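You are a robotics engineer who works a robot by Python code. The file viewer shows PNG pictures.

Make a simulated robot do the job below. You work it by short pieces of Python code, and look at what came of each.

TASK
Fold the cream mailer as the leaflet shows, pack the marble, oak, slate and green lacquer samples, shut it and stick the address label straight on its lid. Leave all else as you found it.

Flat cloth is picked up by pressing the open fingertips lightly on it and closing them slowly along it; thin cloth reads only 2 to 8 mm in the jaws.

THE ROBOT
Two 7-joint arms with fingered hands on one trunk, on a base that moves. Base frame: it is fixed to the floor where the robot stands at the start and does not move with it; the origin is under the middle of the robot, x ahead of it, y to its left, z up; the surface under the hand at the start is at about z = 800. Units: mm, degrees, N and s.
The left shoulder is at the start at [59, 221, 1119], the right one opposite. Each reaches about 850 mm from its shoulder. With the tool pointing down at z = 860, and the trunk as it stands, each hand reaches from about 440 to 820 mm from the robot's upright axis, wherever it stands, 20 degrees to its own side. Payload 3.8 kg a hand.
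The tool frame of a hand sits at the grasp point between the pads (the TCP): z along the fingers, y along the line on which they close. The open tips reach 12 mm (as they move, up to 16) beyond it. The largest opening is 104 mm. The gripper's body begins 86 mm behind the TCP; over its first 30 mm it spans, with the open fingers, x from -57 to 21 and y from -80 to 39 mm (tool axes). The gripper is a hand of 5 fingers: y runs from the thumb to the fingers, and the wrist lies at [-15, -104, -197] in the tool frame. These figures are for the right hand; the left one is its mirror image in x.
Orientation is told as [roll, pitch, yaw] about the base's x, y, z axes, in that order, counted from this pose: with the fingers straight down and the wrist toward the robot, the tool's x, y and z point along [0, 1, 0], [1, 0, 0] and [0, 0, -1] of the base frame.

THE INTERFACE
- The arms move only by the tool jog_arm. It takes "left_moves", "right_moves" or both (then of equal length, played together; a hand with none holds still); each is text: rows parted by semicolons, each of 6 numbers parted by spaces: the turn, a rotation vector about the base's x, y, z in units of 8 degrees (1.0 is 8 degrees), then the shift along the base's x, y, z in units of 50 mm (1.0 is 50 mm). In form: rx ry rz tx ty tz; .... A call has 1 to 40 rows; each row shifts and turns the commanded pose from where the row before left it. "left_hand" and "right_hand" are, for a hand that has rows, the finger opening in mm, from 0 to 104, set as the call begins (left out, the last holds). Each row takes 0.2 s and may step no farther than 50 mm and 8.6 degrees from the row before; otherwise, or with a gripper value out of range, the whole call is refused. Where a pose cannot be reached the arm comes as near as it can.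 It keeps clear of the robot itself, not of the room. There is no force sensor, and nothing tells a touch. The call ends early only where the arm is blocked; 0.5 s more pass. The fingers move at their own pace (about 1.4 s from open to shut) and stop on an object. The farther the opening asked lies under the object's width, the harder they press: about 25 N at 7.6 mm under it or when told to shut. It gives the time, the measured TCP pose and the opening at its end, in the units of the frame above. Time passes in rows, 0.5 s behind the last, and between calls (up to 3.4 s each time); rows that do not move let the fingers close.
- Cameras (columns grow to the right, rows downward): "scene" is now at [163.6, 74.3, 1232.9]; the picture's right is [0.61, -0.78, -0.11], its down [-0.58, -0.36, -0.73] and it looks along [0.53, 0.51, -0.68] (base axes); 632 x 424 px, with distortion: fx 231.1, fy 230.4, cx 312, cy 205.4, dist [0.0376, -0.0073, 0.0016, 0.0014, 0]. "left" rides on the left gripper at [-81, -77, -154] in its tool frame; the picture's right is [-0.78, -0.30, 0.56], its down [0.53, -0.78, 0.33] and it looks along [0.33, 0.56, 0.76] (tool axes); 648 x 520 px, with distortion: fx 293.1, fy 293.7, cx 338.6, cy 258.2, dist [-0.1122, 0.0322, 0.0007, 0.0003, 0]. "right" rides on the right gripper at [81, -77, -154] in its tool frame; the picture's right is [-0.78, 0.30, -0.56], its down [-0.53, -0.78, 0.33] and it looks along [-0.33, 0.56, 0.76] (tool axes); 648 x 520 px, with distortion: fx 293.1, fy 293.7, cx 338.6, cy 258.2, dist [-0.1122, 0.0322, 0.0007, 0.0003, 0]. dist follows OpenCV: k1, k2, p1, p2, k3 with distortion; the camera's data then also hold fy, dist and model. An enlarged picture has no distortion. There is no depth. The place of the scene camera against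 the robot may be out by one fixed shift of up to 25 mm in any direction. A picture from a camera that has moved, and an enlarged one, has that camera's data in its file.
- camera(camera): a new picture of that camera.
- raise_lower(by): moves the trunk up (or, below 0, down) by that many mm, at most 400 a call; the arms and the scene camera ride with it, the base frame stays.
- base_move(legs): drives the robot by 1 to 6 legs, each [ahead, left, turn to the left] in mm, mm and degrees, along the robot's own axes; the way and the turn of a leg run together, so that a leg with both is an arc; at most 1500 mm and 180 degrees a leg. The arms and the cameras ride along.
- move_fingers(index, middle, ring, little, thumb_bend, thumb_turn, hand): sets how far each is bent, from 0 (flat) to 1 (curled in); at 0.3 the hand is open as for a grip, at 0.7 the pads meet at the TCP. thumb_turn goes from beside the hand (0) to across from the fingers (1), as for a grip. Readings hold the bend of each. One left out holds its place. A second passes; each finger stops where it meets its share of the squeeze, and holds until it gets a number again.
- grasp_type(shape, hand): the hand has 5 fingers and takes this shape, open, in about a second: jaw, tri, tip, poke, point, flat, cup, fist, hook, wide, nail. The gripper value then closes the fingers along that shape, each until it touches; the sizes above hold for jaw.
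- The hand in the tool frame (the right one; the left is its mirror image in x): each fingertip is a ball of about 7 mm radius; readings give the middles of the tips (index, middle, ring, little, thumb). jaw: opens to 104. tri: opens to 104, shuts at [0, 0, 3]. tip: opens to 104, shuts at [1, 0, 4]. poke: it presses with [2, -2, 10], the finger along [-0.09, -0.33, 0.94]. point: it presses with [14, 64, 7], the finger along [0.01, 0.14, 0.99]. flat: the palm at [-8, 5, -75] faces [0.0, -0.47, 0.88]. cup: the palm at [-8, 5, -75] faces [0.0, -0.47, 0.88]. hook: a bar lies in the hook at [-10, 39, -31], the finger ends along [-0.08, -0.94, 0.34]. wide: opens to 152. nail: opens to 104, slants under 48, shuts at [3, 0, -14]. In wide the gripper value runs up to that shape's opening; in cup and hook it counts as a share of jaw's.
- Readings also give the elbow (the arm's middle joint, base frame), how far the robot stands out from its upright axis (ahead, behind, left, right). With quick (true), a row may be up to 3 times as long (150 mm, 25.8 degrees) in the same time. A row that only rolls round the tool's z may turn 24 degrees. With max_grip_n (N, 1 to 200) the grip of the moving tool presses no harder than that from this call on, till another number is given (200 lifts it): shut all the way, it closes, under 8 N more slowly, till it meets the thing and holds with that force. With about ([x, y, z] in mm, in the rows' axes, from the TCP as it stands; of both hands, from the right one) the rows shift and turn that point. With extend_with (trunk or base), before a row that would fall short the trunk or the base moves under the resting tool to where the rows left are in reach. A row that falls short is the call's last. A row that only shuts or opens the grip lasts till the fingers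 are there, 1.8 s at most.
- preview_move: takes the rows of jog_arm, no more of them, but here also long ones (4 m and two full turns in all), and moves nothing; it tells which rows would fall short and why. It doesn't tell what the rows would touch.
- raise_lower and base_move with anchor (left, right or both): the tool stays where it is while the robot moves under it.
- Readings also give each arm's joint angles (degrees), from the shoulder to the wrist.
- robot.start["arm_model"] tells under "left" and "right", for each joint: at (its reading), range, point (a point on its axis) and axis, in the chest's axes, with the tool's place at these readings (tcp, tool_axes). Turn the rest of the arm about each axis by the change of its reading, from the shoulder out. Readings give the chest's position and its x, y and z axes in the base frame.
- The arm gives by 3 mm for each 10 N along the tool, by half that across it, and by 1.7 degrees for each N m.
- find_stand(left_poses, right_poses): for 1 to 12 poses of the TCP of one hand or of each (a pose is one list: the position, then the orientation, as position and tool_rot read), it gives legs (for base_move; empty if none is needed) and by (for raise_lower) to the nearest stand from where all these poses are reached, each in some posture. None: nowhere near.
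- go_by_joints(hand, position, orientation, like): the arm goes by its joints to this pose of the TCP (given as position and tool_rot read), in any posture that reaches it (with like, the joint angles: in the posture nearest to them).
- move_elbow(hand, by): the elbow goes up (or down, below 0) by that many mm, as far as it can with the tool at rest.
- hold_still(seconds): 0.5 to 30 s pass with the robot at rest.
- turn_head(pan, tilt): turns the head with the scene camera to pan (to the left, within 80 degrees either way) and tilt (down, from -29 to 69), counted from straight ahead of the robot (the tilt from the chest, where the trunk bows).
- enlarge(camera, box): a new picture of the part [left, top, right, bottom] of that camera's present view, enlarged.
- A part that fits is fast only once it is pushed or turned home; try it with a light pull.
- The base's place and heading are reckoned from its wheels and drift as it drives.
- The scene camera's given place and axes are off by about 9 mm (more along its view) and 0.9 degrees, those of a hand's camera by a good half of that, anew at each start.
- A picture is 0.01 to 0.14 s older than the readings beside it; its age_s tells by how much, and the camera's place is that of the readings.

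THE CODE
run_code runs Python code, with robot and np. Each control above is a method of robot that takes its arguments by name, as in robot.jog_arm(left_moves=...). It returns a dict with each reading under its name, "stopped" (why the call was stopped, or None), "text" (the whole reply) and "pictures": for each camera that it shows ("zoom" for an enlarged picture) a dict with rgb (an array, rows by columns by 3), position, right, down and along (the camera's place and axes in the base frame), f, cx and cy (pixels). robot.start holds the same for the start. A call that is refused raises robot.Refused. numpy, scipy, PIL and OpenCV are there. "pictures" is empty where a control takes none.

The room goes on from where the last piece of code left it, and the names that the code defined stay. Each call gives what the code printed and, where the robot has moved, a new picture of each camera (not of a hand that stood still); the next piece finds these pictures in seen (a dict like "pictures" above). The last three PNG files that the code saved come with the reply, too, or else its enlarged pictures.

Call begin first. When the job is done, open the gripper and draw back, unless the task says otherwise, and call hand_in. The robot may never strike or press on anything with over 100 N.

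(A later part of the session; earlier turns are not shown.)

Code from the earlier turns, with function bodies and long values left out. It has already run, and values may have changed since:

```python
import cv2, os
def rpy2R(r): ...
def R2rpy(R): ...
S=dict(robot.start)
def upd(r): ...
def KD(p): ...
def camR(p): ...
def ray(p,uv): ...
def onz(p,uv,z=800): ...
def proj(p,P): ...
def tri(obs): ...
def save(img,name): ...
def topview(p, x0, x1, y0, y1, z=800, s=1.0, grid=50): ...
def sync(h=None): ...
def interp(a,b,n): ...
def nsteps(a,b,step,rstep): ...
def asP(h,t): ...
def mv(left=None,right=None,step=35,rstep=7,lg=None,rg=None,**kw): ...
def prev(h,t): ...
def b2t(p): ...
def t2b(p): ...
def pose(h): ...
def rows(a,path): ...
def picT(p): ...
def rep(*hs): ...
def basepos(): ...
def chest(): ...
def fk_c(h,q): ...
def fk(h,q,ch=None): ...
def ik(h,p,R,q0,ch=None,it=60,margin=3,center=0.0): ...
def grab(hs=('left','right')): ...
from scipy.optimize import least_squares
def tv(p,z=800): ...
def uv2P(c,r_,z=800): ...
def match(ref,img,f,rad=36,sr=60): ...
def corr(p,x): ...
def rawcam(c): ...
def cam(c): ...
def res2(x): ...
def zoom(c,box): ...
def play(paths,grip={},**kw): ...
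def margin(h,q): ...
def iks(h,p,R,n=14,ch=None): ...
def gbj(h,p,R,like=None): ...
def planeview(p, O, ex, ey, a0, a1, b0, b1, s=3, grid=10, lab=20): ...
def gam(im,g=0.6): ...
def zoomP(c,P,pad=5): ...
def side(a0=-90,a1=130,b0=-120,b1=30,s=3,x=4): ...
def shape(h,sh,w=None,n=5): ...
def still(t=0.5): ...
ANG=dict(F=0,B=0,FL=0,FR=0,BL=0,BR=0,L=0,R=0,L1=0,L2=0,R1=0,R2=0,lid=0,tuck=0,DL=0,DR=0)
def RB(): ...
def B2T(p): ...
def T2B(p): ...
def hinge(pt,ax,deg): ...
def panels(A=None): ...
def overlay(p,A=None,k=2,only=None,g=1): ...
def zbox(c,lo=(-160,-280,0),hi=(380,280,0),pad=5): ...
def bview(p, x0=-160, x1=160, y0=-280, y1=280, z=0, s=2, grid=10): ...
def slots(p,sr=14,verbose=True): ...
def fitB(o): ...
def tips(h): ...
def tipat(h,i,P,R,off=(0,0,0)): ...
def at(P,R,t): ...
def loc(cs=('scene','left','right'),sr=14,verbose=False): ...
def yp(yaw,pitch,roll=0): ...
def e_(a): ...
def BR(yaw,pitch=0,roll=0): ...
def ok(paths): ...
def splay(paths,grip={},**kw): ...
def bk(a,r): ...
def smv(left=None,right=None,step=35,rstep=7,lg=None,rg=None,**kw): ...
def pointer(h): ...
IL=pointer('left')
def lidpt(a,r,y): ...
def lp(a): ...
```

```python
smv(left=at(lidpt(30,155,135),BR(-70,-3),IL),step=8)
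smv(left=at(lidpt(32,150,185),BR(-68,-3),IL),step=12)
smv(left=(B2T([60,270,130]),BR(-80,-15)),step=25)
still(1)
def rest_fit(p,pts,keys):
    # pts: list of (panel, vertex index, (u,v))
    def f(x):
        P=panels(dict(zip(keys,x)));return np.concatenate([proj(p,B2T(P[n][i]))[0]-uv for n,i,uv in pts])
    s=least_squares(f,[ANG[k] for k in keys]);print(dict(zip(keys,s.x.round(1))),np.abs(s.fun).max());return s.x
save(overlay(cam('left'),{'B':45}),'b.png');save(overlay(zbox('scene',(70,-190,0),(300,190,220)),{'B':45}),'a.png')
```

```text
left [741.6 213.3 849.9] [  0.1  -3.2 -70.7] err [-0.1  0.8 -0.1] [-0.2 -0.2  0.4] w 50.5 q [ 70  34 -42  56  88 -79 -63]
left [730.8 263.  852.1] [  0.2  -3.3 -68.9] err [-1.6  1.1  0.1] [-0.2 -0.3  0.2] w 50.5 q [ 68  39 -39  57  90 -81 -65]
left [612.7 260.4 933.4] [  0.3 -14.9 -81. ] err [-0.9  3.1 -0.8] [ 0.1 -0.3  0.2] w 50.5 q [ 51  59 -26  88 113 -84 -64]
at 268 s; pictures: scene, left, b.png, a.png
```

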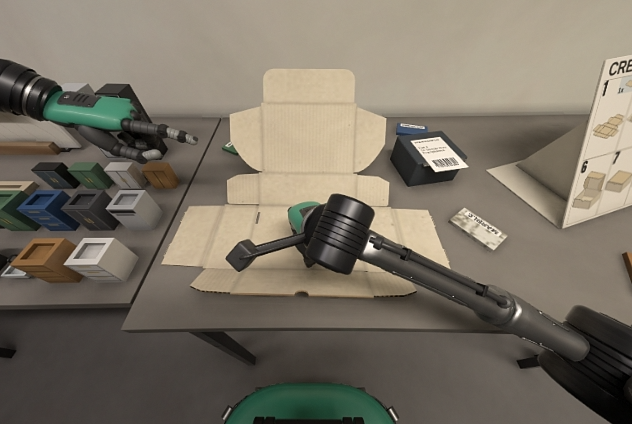

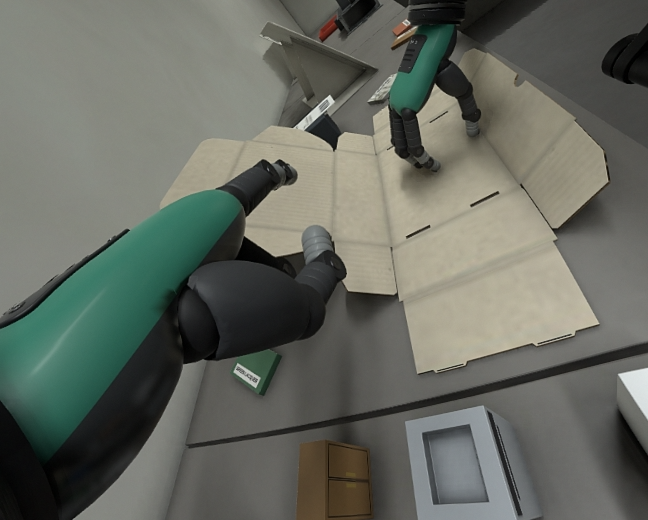

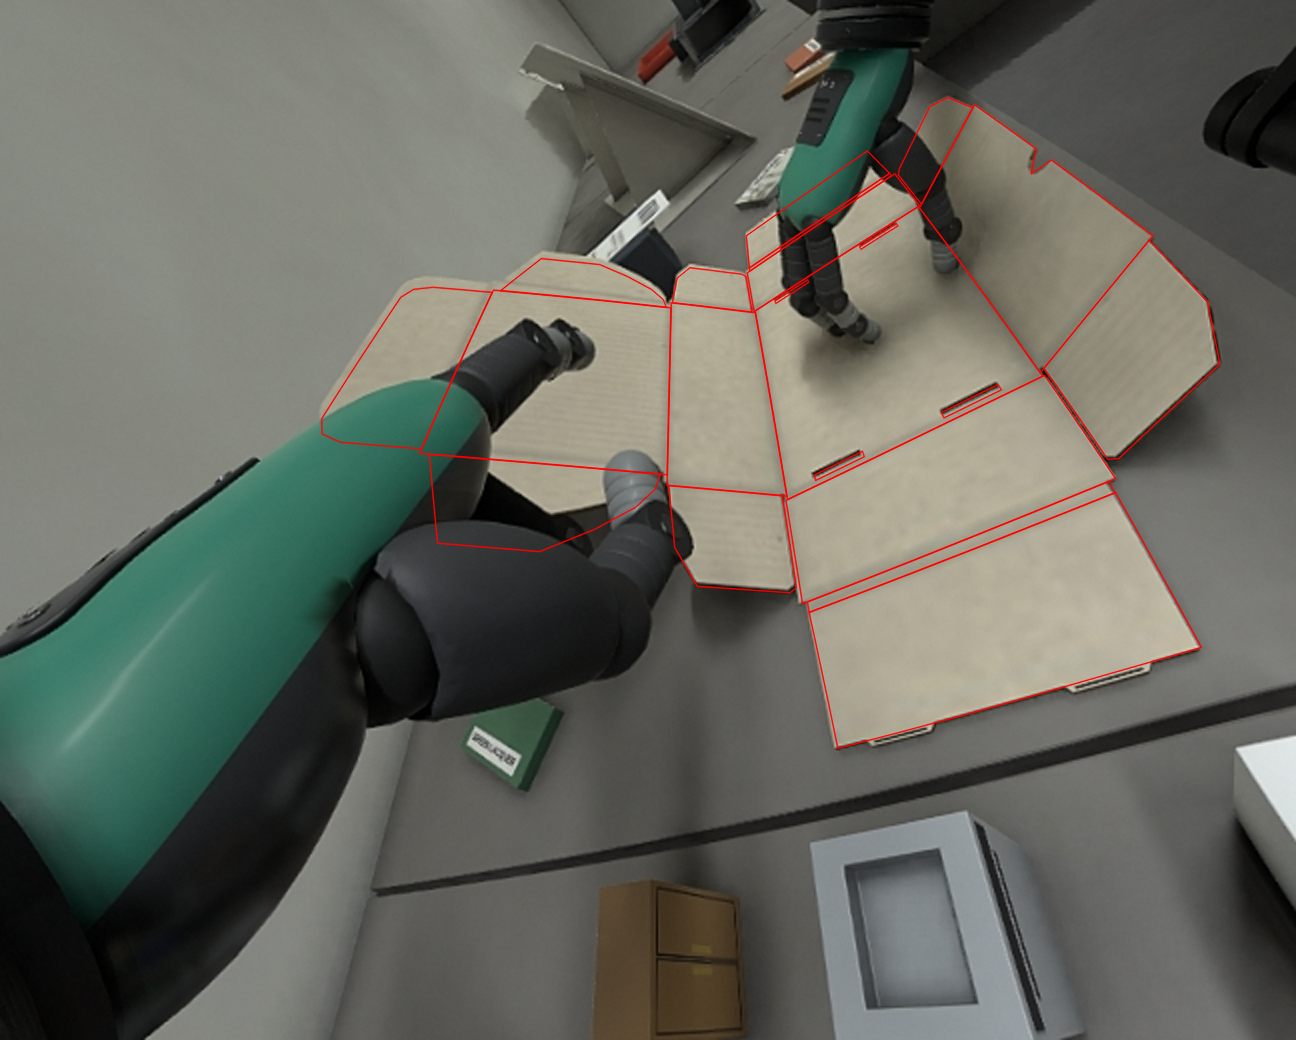

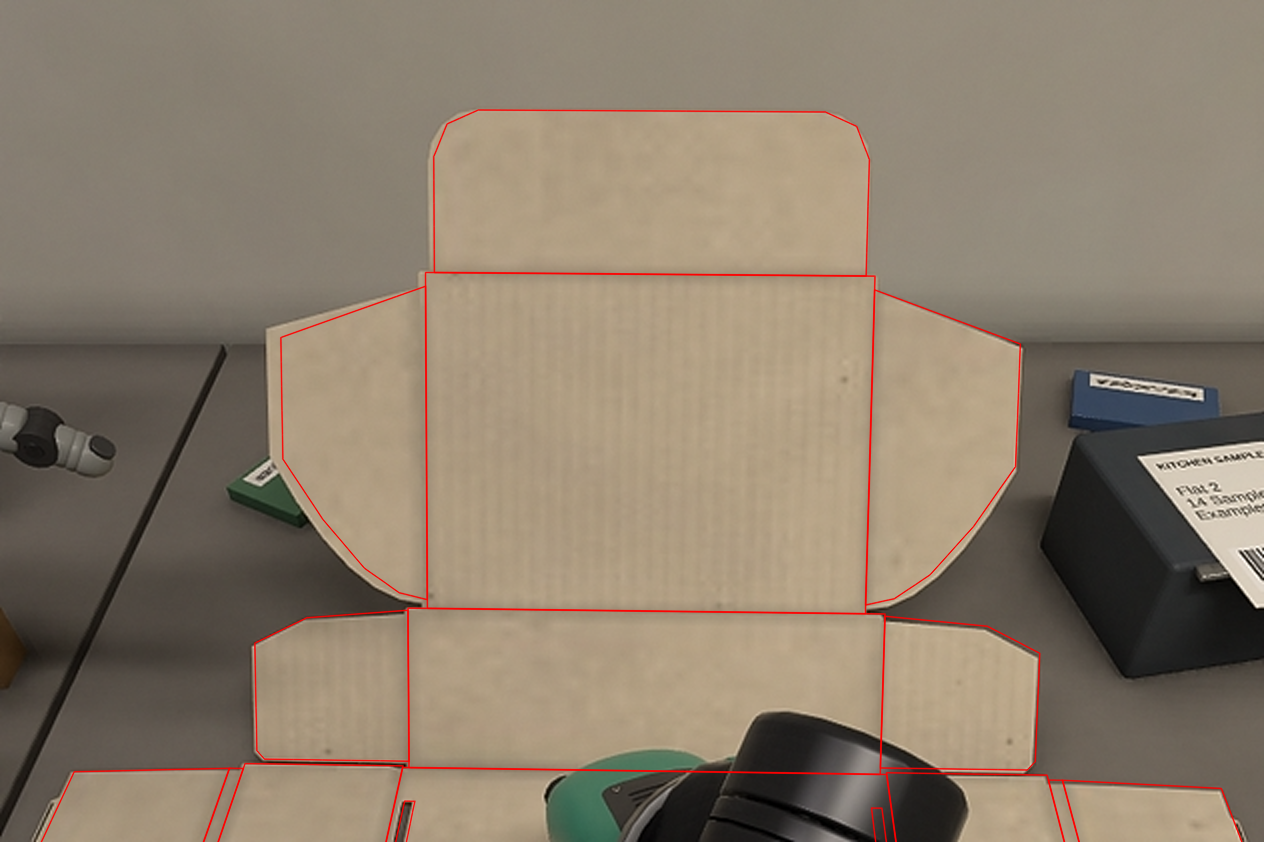

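```python
ANG.update(B=46,lid=1,DL=15)
smv(right=(B2T([-36,0,70]),BR(18)),step=10)
shape('right','point');still(0.5);PR=np.array(S['right_fingertips'][0]);print(PR)
Rh=BR(12,-3)
smv(right=at(B2T([-8,30,40]),Rh,PR))
smv(right=at(B2T([-8,30,2]),Rh,PR),step=6);print(T2B(tips('right')),S['right_fingertips'][0])
def lp(a,y=110,r=140): return at(lidpt(a,r,y),BR(np.interp(a,[36,70,100],[-80,-97,-95]),np.interp(a,[36,90],[-12,-3])),IL)
smv(left=at(lidpt(45,150,200),BR(-80,-10),IL))
smv(left=lp(36,200),step=15)
smv(left=lp(36,112),step=15)
print(T2B(tips('left')))
```

```text
right [509.3 -10.2 875.3] [ 0.  -0.1 16.6] err [-3.   0.6  1.1] [ 0.  -0.1 -0.3] w 50.5 q [  48   24  -55  131   21 -102   51]
[14.1 62.7  0.3]
right [479.5  -5.4 843.4] [-0.1 -2.9 10.9] err [-2.6  1.6  2.2] [-0.1  0.1  0. ] w 0.0 q [  43   25  -63  134    8 -102   60]
right [481.2  -6.6 803.9] [-0.1 -3.1 10.8] err [-0.9  0.4  0.7] [-0.1 -0.1 -0.1] w 0.0 q [ 40  28 -66 131   4 -96  61]
[[ -8.9  30.2   2.8]
 [-75.1  -8.8  55.8]
 [-74.9 -23.6  61.5]
 [-73.1 -35.2  66.4]
 [-42.3  28.1  28.7]] [14.1, 62.7, 0.3]
left [731.4 275.6 867.6] [ -0.3 -10.2 -81. ] err [-0.5 -0.   0.3] [-0.2  0.3  0.1] w 50.5 q [ 76  34 -38  38  95 -92 -85]
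left [740.1 274.4 840.4] [  0.  -12.1 -80.9] err [ 0.7  0.4 -0. ] [-0.1 -0.   0.2] w 50.5 q [ 78  29 -38  26  94 -91 -93]
left [736.  183.3 841.6] [  0.  -11.9 -81. ] err [-1.7 -2.8  1.2] [0.1 0.  0.1] w 50.5 q [ 70  30 -40  48  96 -83 -77]
[[187.4 109.1  81.5]
 [190.2 218.4  92. ]
 [204.4 224.8  96.8]
 [217.2 228.5 101.3]
 [171.  171.5  70.8]]
at 279 s; pictures: scene, right, left
```

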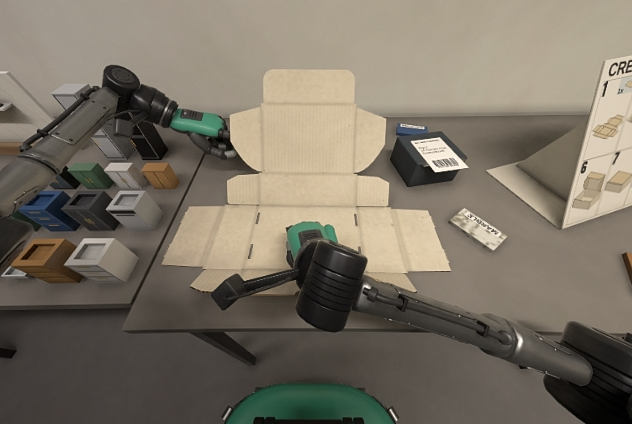

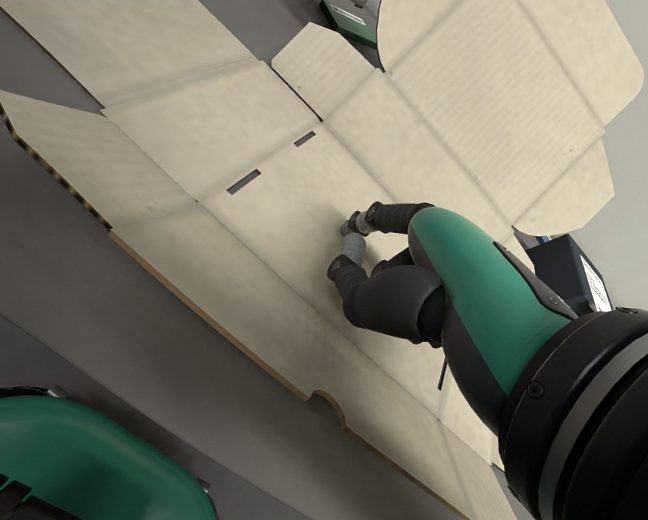

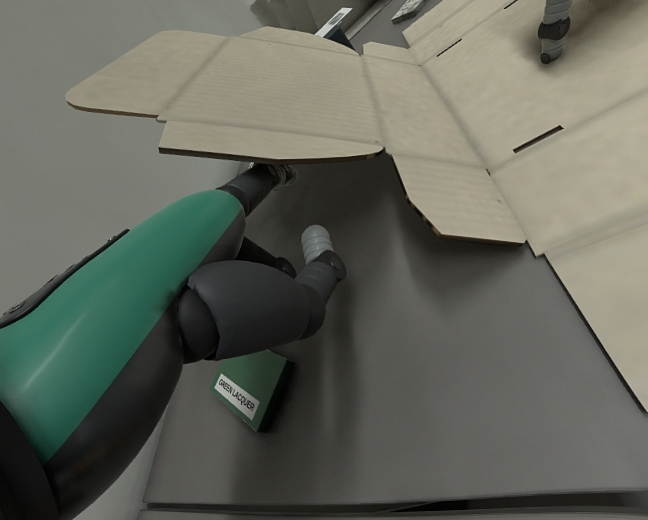

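```python
smv(right=at(B2T([-8,30,-2]),Rh,PR),step=2);print(T2B(tips('right'))[0],S['right_fingertips'][0],S['right_bend'])
ok({'left':[lp(a) for a in np.arange(38,131,3)]})
splay({'left':[lp(a) for a in np.arange(38,103,2)]});rep('right');print(S['left_fingertips'][0],S['right_fingertips'][0])
save(overlay(cam('left'),{'B':98,'lid':7}),'b.png')
```

```text
right [480.6  -6.8 803.8] [ 0.1 -3.8 10.8] err [-1.5  0.2  4.6] [ 0.2 -0.8 -0.1] w 0.0 q [ 39  28 -66 132   3 -95  61]
[-9.5 30.1  3.5] [14.1, 62.7, 0.3] [0.28, 1.0, 1.0, 1.0, 0.99, 0.87]
left [619.4 191.3 909.6] [  0.   -3.1 -95.9] err [0.4 1.1 0.2] [-0.1  0.   0.2] w 51.6 q [ 63  47 -39  86 101 -93 -65]
right [482.1  -5.6 803.1] [ 0.2 -4.1 10.5] err [-0.   1.3  3.9] [ 0.4 -1.  -0.4] w 0.0 q [ 39  28 -66 132   3 -95  62]
[-1.9, 94.1, -23.7] [14.3, 62.8, -0.1]
at 287 s; pictures: scene, right, left, b.png
```

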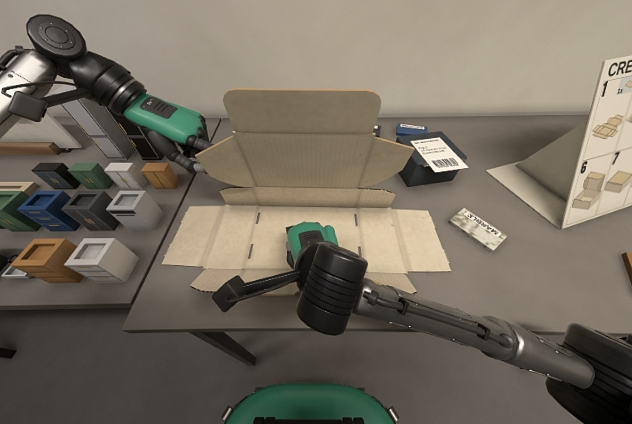

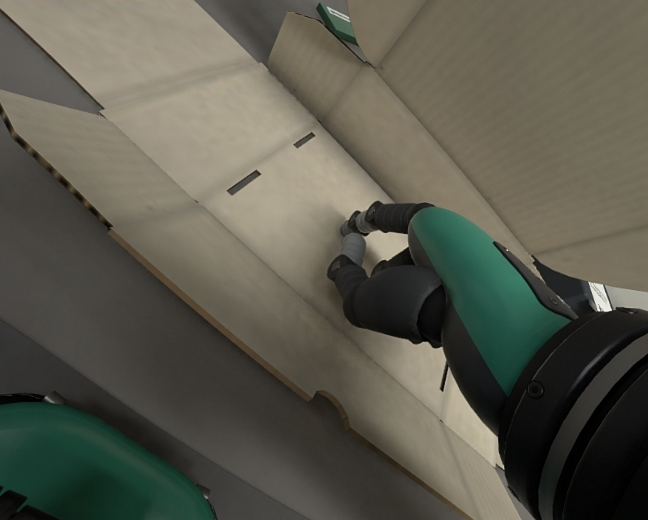

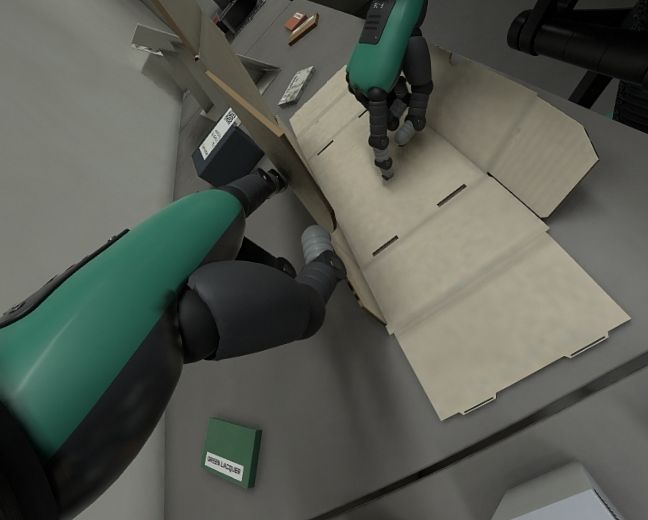

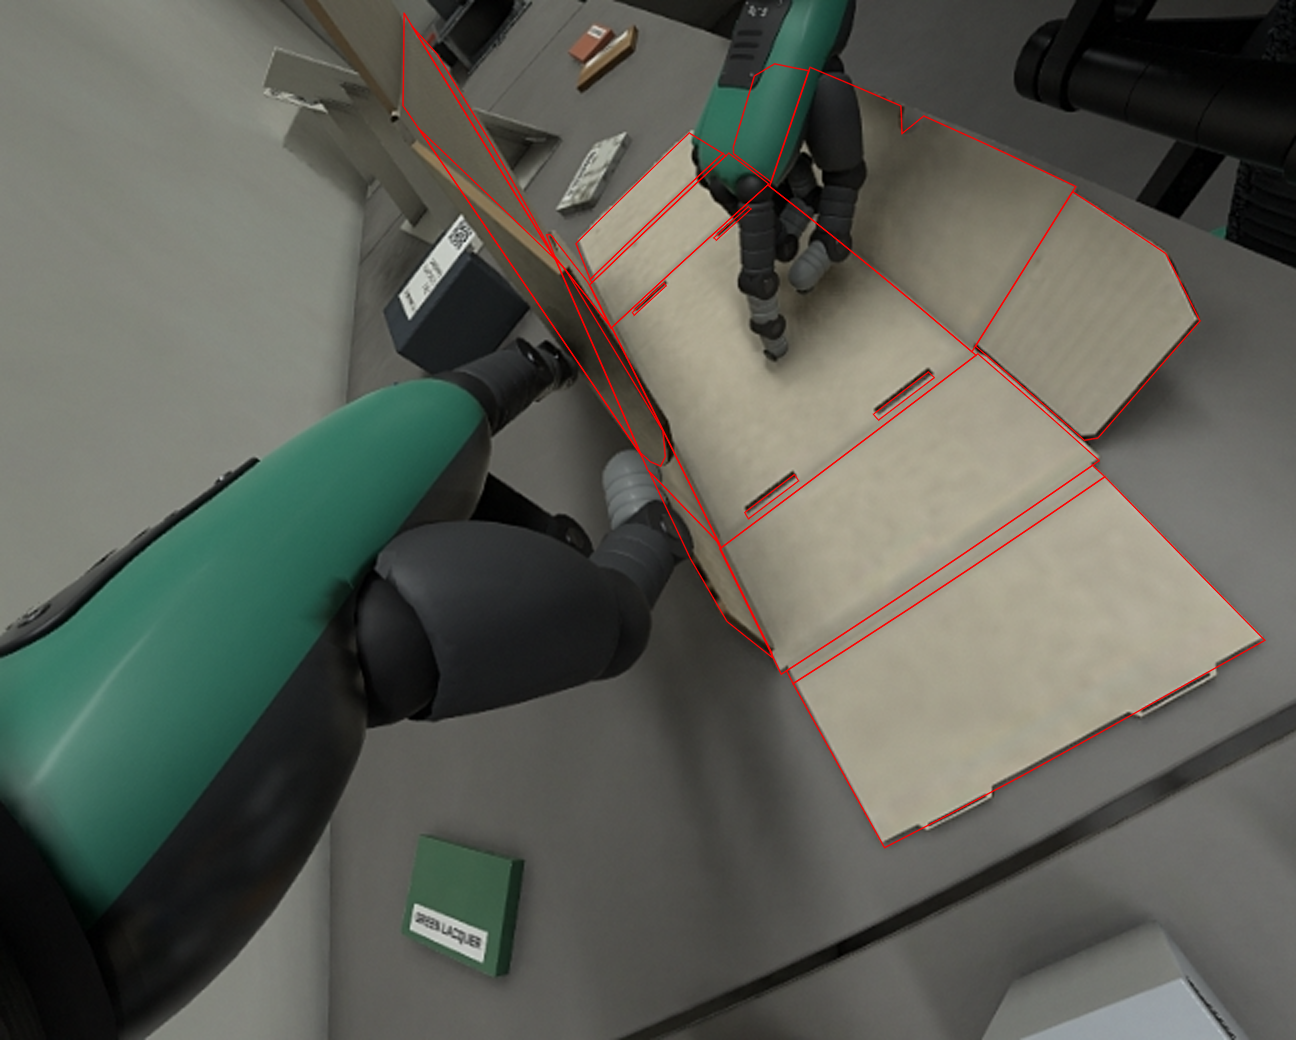

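```python
splay({'left':[lp(a) for a in np.arange(104,123,2)]});still(2)
save(overlay(cam('left'),{'B':117,'lid':6}),'a.png')
splay({'left':[lp(a) for a in np.arange(120,69,-3)]});still(1)
save(overlay(cam('left'),{'B':83,'lid':2}),'b.png')
```

```text
left [574.1 192.3 890.8] [  0.   -3.1 -95.9] err [ 0.1  1.3 -0.4] [-0.1  0.   0.2] w 53.3 q [ 54  54 -36  98 103 -89 -63]
left [693.  186.  901.4] [  0.1  -5.9 -97.8] err [-1.2 -0.4  0.6] [ 0.1 -0.1  0.2] w 50.5 q [ 74  32 -41  57  96 -98 -79]
at 299 s; pictures: scene, left, a.png, b.png
```

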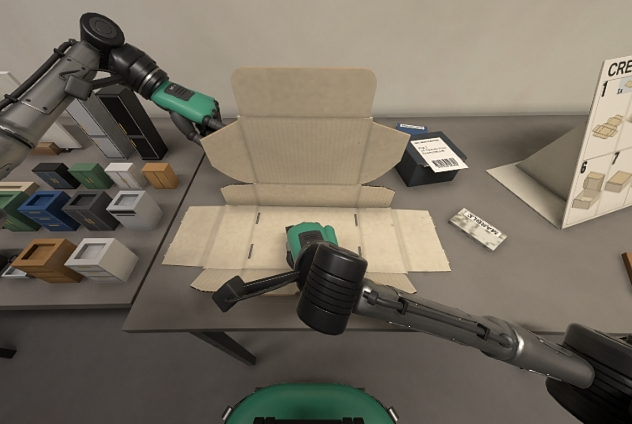

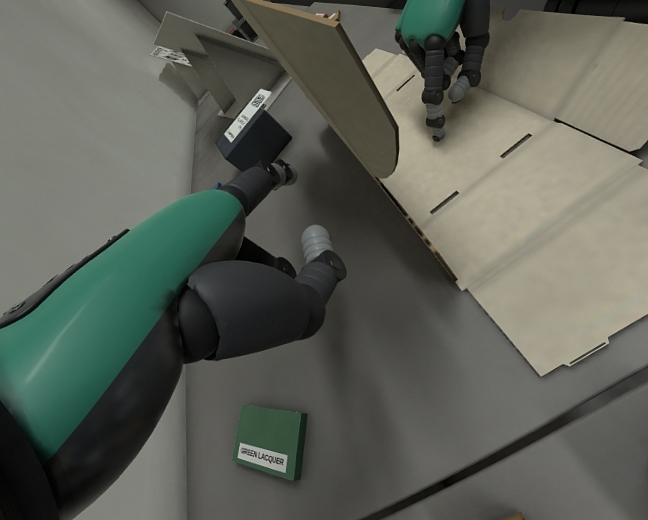

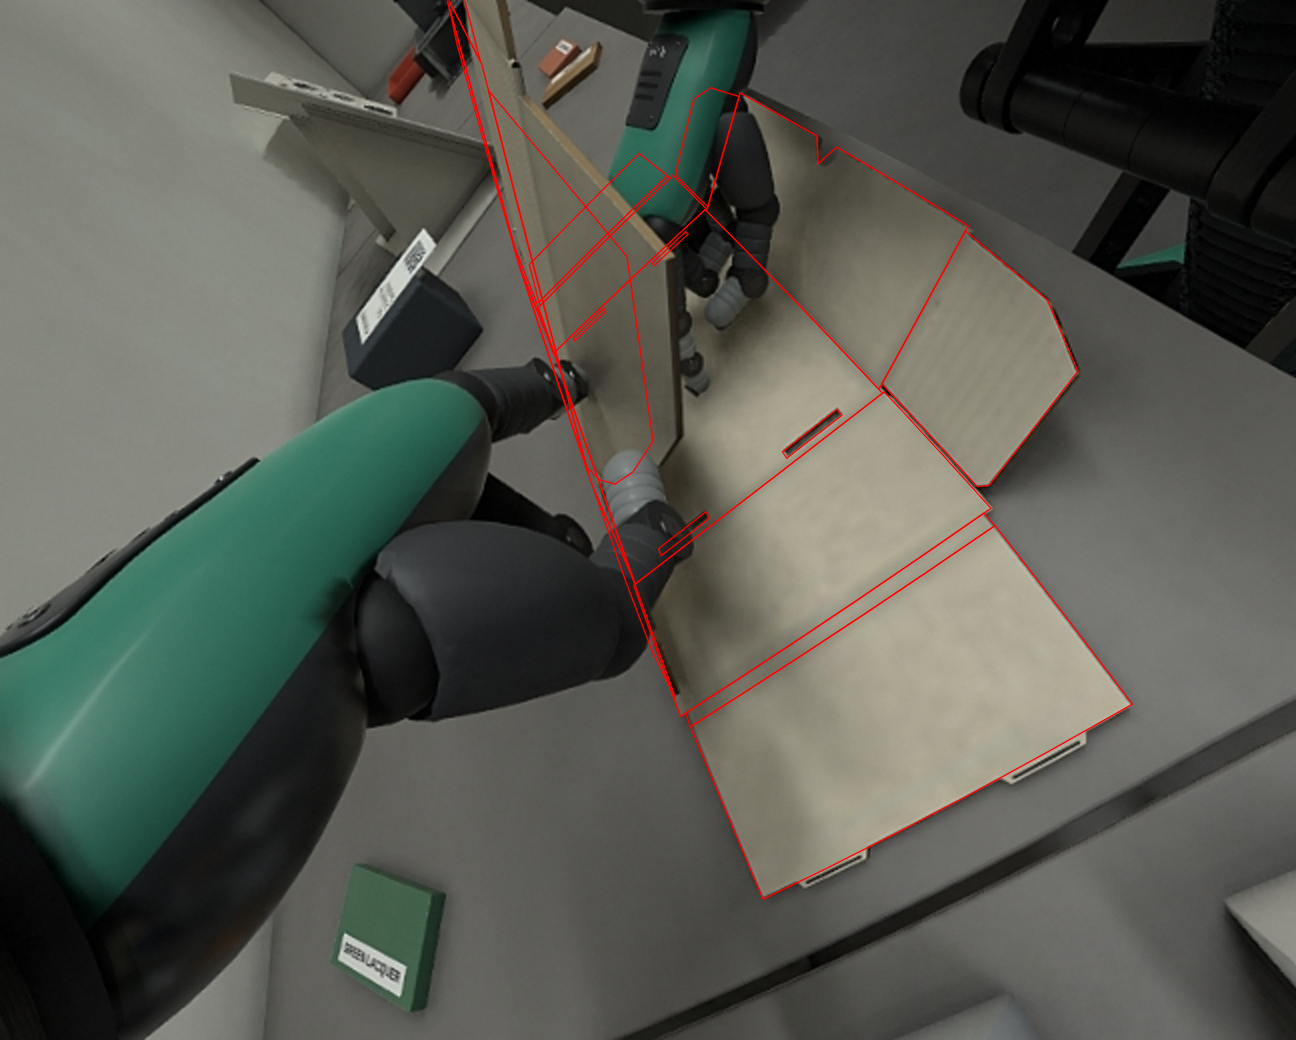

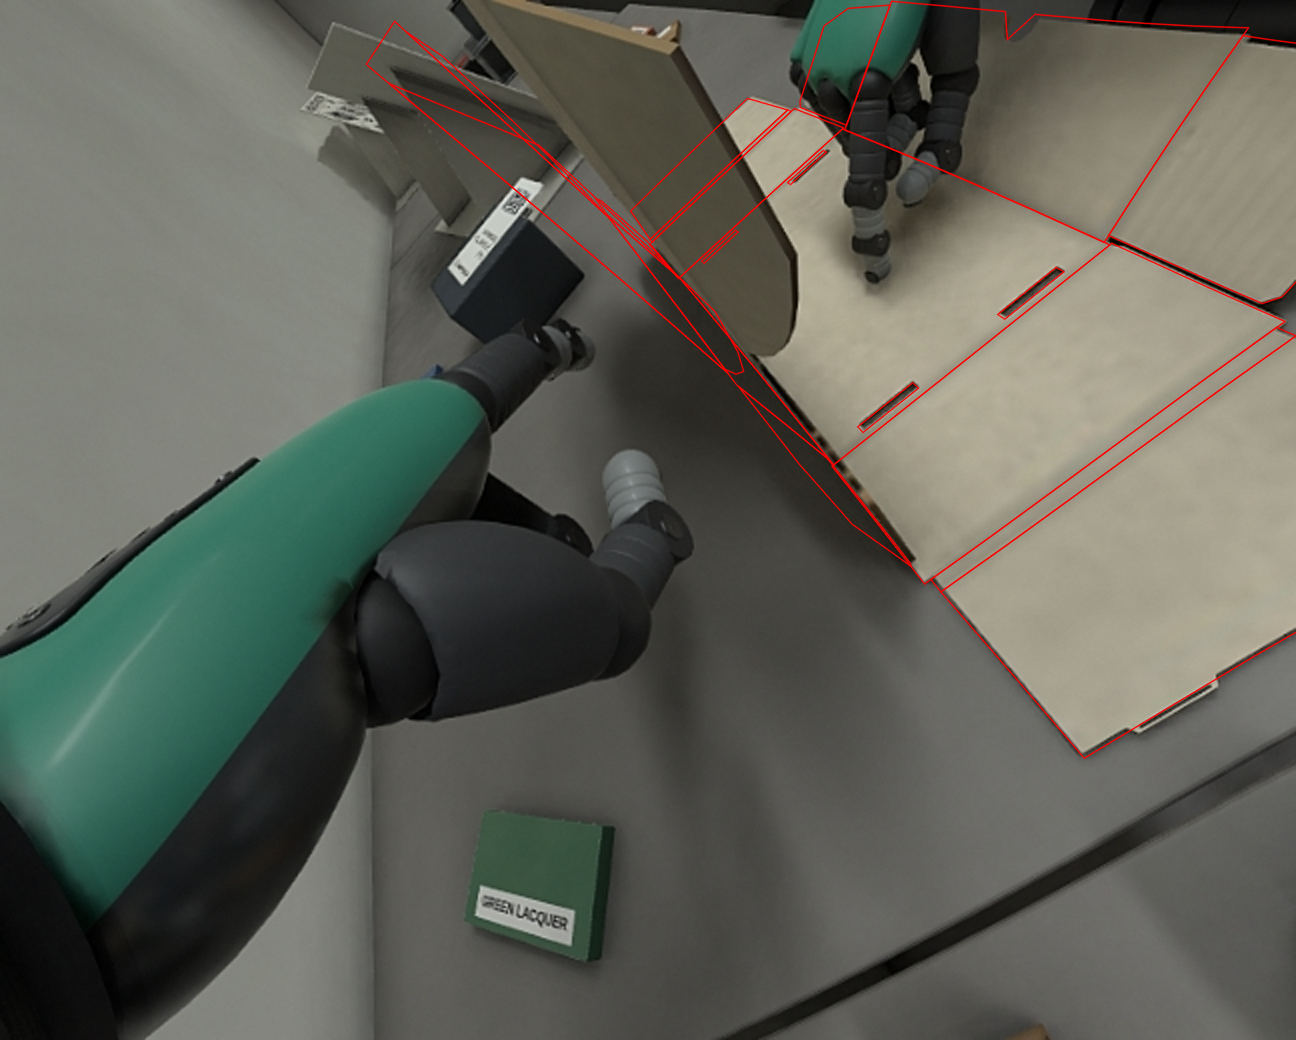

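```python
from scipy.ndimage import map_coordinates
CRE={'F':[0],'B':[0,2],'lid':[0,1,2,3],'tuck':[0],'base':[0,1,2,3]}
def free_edges(n,k):
    if n[0]=='s' or n=='base': return []
    if n=='F': return [2,5]
    if n in('B','lid'): return []
    if n=='tuck': return list(range(1,8))
    if n in('FL','FR','BL','BR'): return [1,2,3,4] 
    if n in('L','R'): return [1,3]
    if n in('L1','R1'): return []
    if n in('L2','R2'): return [1,2,3]
    if n in('DL','DR'): return [0,1,2,3,4,5]
def visible(C,X,P,own):
    vis=np.ones(len(X),bool)
    for n,poly in P.items():
        if n==own or n[0]=='s': continue
        c=poly.mean(0);u,s,vt=np.linalg.svd(poly-c);nn=vt[2]
        den=(X-C)@nn;t=((c-C)@nn)/np.where(np.abs(den)<1e-6,1e-6,den)
        H=C+(X-C)*t[:,None];m=(t>0)&((1-t)*np.linalg.norm(X-C,axis=1)>6)
        q=((H-c)@vt[:2].T);pl=cv2.convexHull(np.float32((poly-c)@vt[:2].T))[:,0]
        e=np.roll(pl,-1,0)-pl;cr=e[None,:,0]*(q[:,None,1]-pl[None,:,1])-e[None,:,1]*(q[:,None,0]-pl[None,:,0])
        ins=(cr>=0).all(1)|(cr<=0).all(1)
        vis&=~(m&ins)
    return vis
def prep(p):
    g=np.log(cv2.GaussianBlur(p['rgb'].astype(np.float32).mean(2),(0,0),1.3)+12)
    p['gx']=cv2.Sobel(g,cv2.CV_32F,1,0)/8;p['gy']=cv2.Sobel(g,cv2.CV_32F,0,1)/8;return p
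def escore(ps,A,names):
    P=panels(A);tot=0
    for n in names:
        poly=P[n];X=[];Dv=[]
        for i in free_edges(n,len(poly)):
            a,b=poly[i],poly[(i+1)%len(poly)];L=np.linalg.norm(b-a);k=max(1,int(L/4))
            X.append(a+(b-a)*((np.arange(k)+.5)/k)[:,None]);Dv.append(np.tile((b-a)/L,(k,1)))
        if not X: continue
        X=np.concatenate(X);Dv=np.concatenate(Dv)
        for p in ps:
            C=T2B(p['position']);v=visible(C,X,P,n);T=B2T(X-[0,0,1])
            Q=(T-p['position'])@camR(p).T;v&=(Q[:,2]>20)&(np.hypot(Q[:,0],Q[:,1])<1.8*Q[:,2])
            if not v.any(): continue
            uv=proj(p,T[v]);d=proj(p,B2T(X[v]-[0,0,1]+Dv[v]))-uv;d/=np.linalg.norm(d,axis=1)[:,None]+1e-9
            gx=map_coordinates(p['gx'],uv.T[::-1],order=1);gy=map_coordinates(p['gy'],uv.T[::-1],order=1)
            gn=np.abs(gx*-d[:,1]+gy*d[:,0])-1.5*np.abs(gx*d[:,0]+gy*d[:,1])
            tot+=np.tanh(np.maximum(gn,0)/0.06).sum()
    return tot
DEP={'F':['F','FL','FR'],'B':['BL','BR','DL','DR','tuck'],'lid':['DL','DR','tuck'],'L':['L','L2'],'R':['R','R2'],'L1':['L2'],'R1':['R2']}
def fitA(keys,ps=None,rng_=20,passes=2,cs=('scene','left','right')):
    if ps is None: ps=[cam(c) for c in cs]
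    ps=[prep(p) for p in ps]
    for it in range(passes):
        for k in keys:
            rr=rng_ if it==0 else 5
            best=None
            for d in np.arange(-rr,rr+.1,1.0):
                A={k:ANG[k]+d};names=DEP.get(k,[k])
                if k=='B' and it==0: names=['BL','BR']
                if k=='B' and it>0: A['lid']=ANG['lid']-d*1.4
                if k in('L2','R2'): A={k:ANG[k]+d/2,k[0]+'1':ANG[k[0]+'1']+d/2}
                s=escore(ps,A,names)
                if best is None or s>best[0]: best=(s,A)
            ANG.update(best[1])
    print({k:round(float(ANG[k]),1) for k in keys});return ps
smv(left=at(lidpt(72,140,215),BR(-85,-3),IL),step=20)
smv(left=(B2T([10,290,110]),BR(-85,-12)),step=25)
ANG.update(B=94,lid=2,DL=25)
ps=fitA(['B','lid','tuck','DL','DR','F'])
save(overlay(ps[1]),'a.png');save(overlay(zbox('scene',(-160,-270,0),(80,270,300))),'b.png')
```

```text
left [675.5 297.4 905.9] [  0.2  -3.3 -86. ] err [-1.5  1.3  0.3] [-0.3 -0.2  0.1] w 50.5 q [ 70  46 -38  63  97 -96 -76]
left [564.  278.7 913.2] [  0.1 -11.8 -85.7] err [ 0.   0.4 -1. ] [ 0.2 -0.1  0.4] w 50.5 q [ 42  68 -24  95 118 -84 -70]
{'B': 94.0, 'lid': -2.0, 'tuck': -2.0, 'DL': 15.0, 'DR': 2.0, 'F': 36.0}
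at 302 s; pictures: scene, left, a.png, b.png
```

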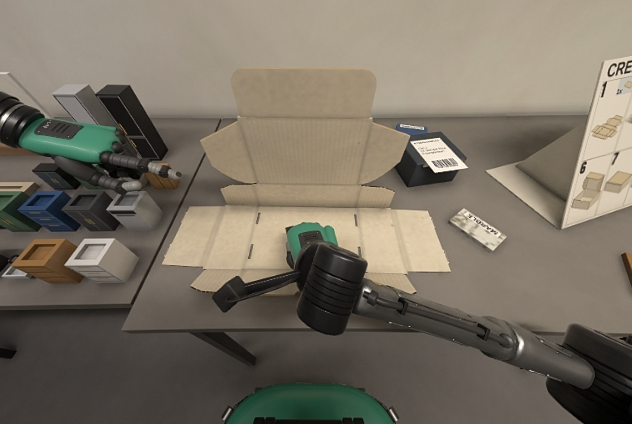

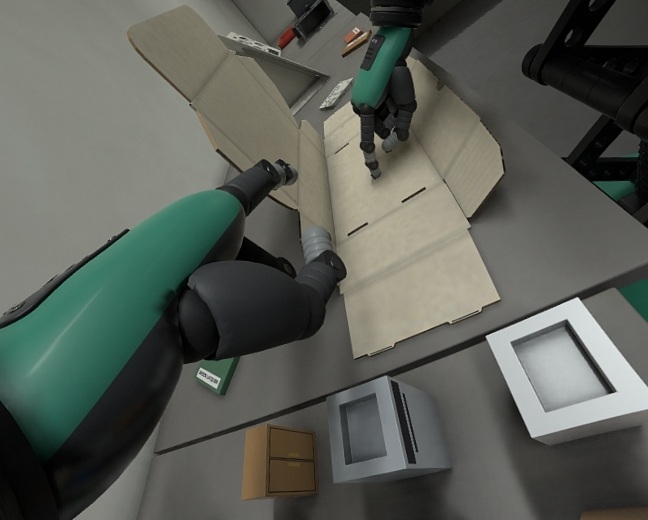

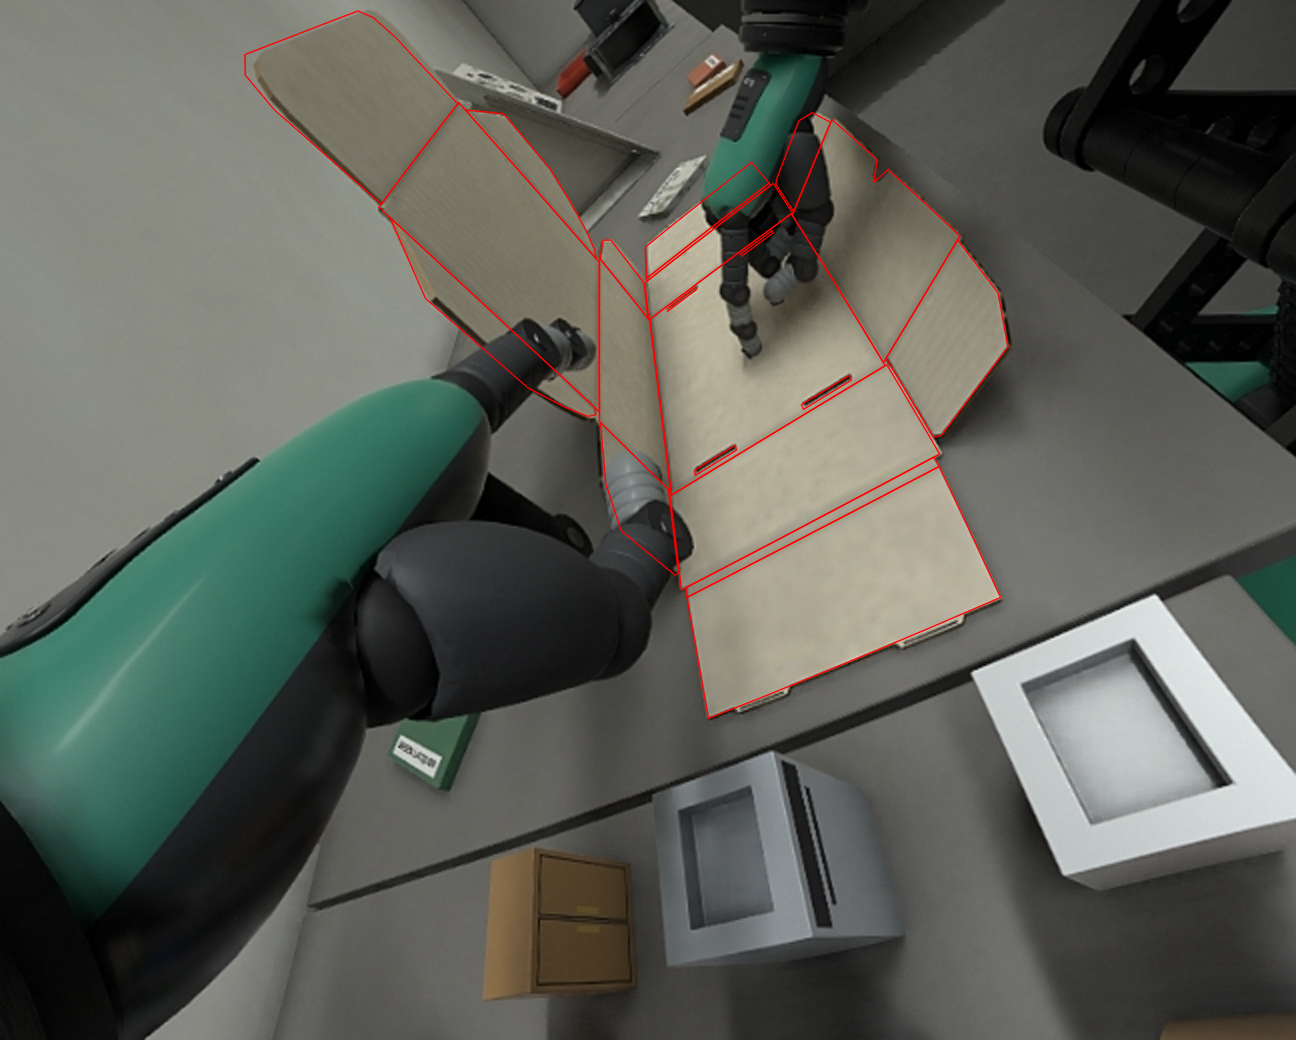

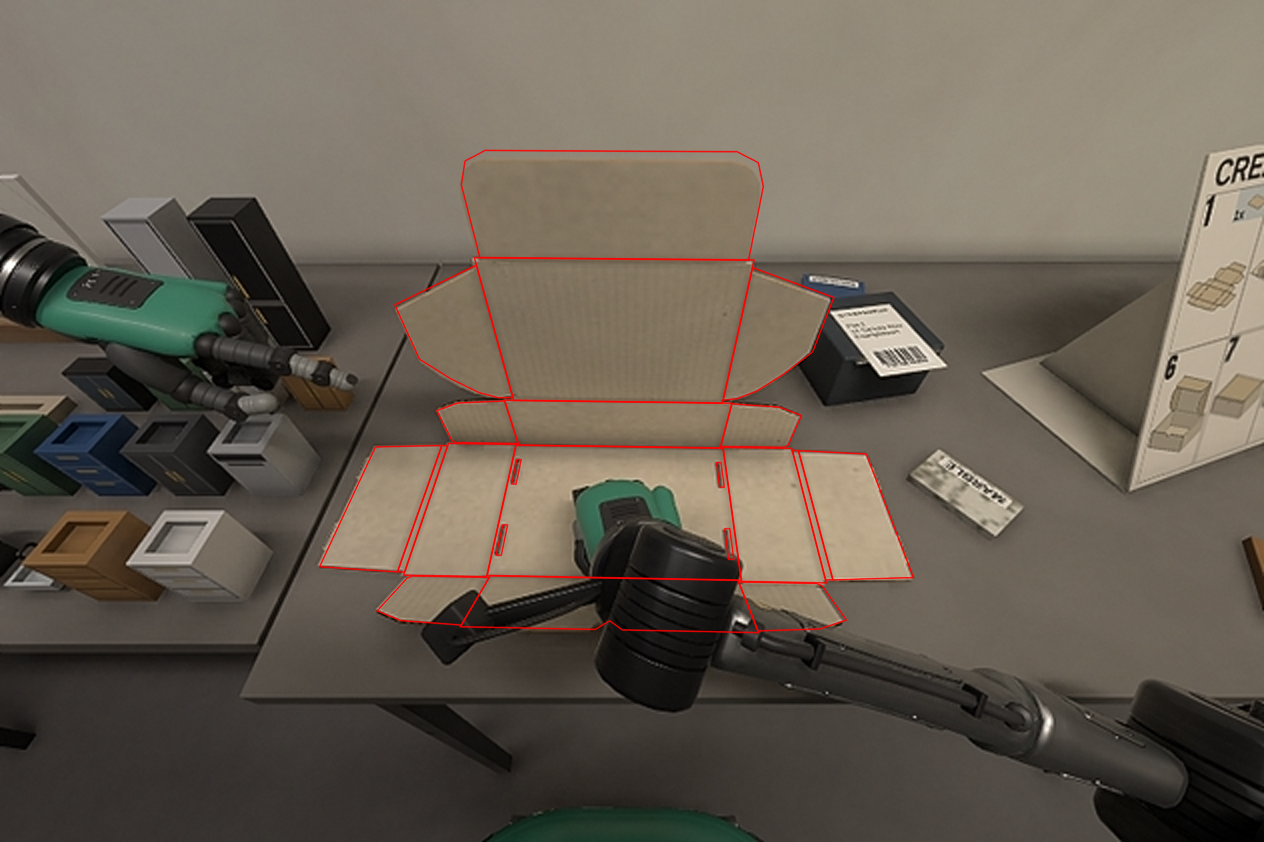

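```python
ANG.update(B=93,lid=0,tuck=0,DR=0)
Rl=BR(-45,-10)
smv(left=at(lidpt(108,165,150),Rl,IL))
path=[at(lidpt(a,165,np.interp(a,[70,100],[146,151])),Rl,IL) for a in np.arange(106,63,-2)]
splay({'left':path});still(1)
ps=fitA(['B','lid','DL'],rng_=35,cs=('scene','left','right'))
save(overlay(ps[1]),'a.png')
splay({'left':[at(lidpt(a,165,150),Rl,IL) for a in np.arange(67,110,4)]})
smv(left=(B2T([10,290,130]),BR(-85,-12)),step=25)
ANG.update(B=90,lid=0,DL=5)
ps=fitA(['B','lid','DL','DR'])
save(overlay(ps[1]),'b.png')
```

```text
left [520.5 211.4 918.2] [  0.3 -10.1 -45.9] err [-1.8  0.4  0. ] [ 0.1 -0.3  0.3] w 50.5 q [ 19 109 -21 134 110 -23 -19]
left [644.1 204.8 907.9] [  0.4 -10.  -46. ] err [-1.5  0.2 -1.6] [ 0.3 -0.3  0.2] w 58.8 q [-38 118  33 108 126 -23 -31]
{'B': 62.0, 'lid': -7.4, 'DL': 11.0}
left [524.1 210.9 918.5] [  0.4 -10.2 -45.9] err [-1.  -0.1 -0.5] [ 0.1 -0.4  0.3] w 51.0 q [ 21 106 -22 133 107 -26 -17]
left [564.6 279.4 934.6] [  0.  -12.3 -86. ] err [0.6 1.1 0.4] [-0.3 -0.   0.1] w 51.0 q [ 44  68 -24  95 119 -86 -68]
{'B': 71.0, 'lid': -6.4, 'DL': 11.0, 'DR': 2.0}
at 314 s; pictures: scene, left, a.png, b.png
```

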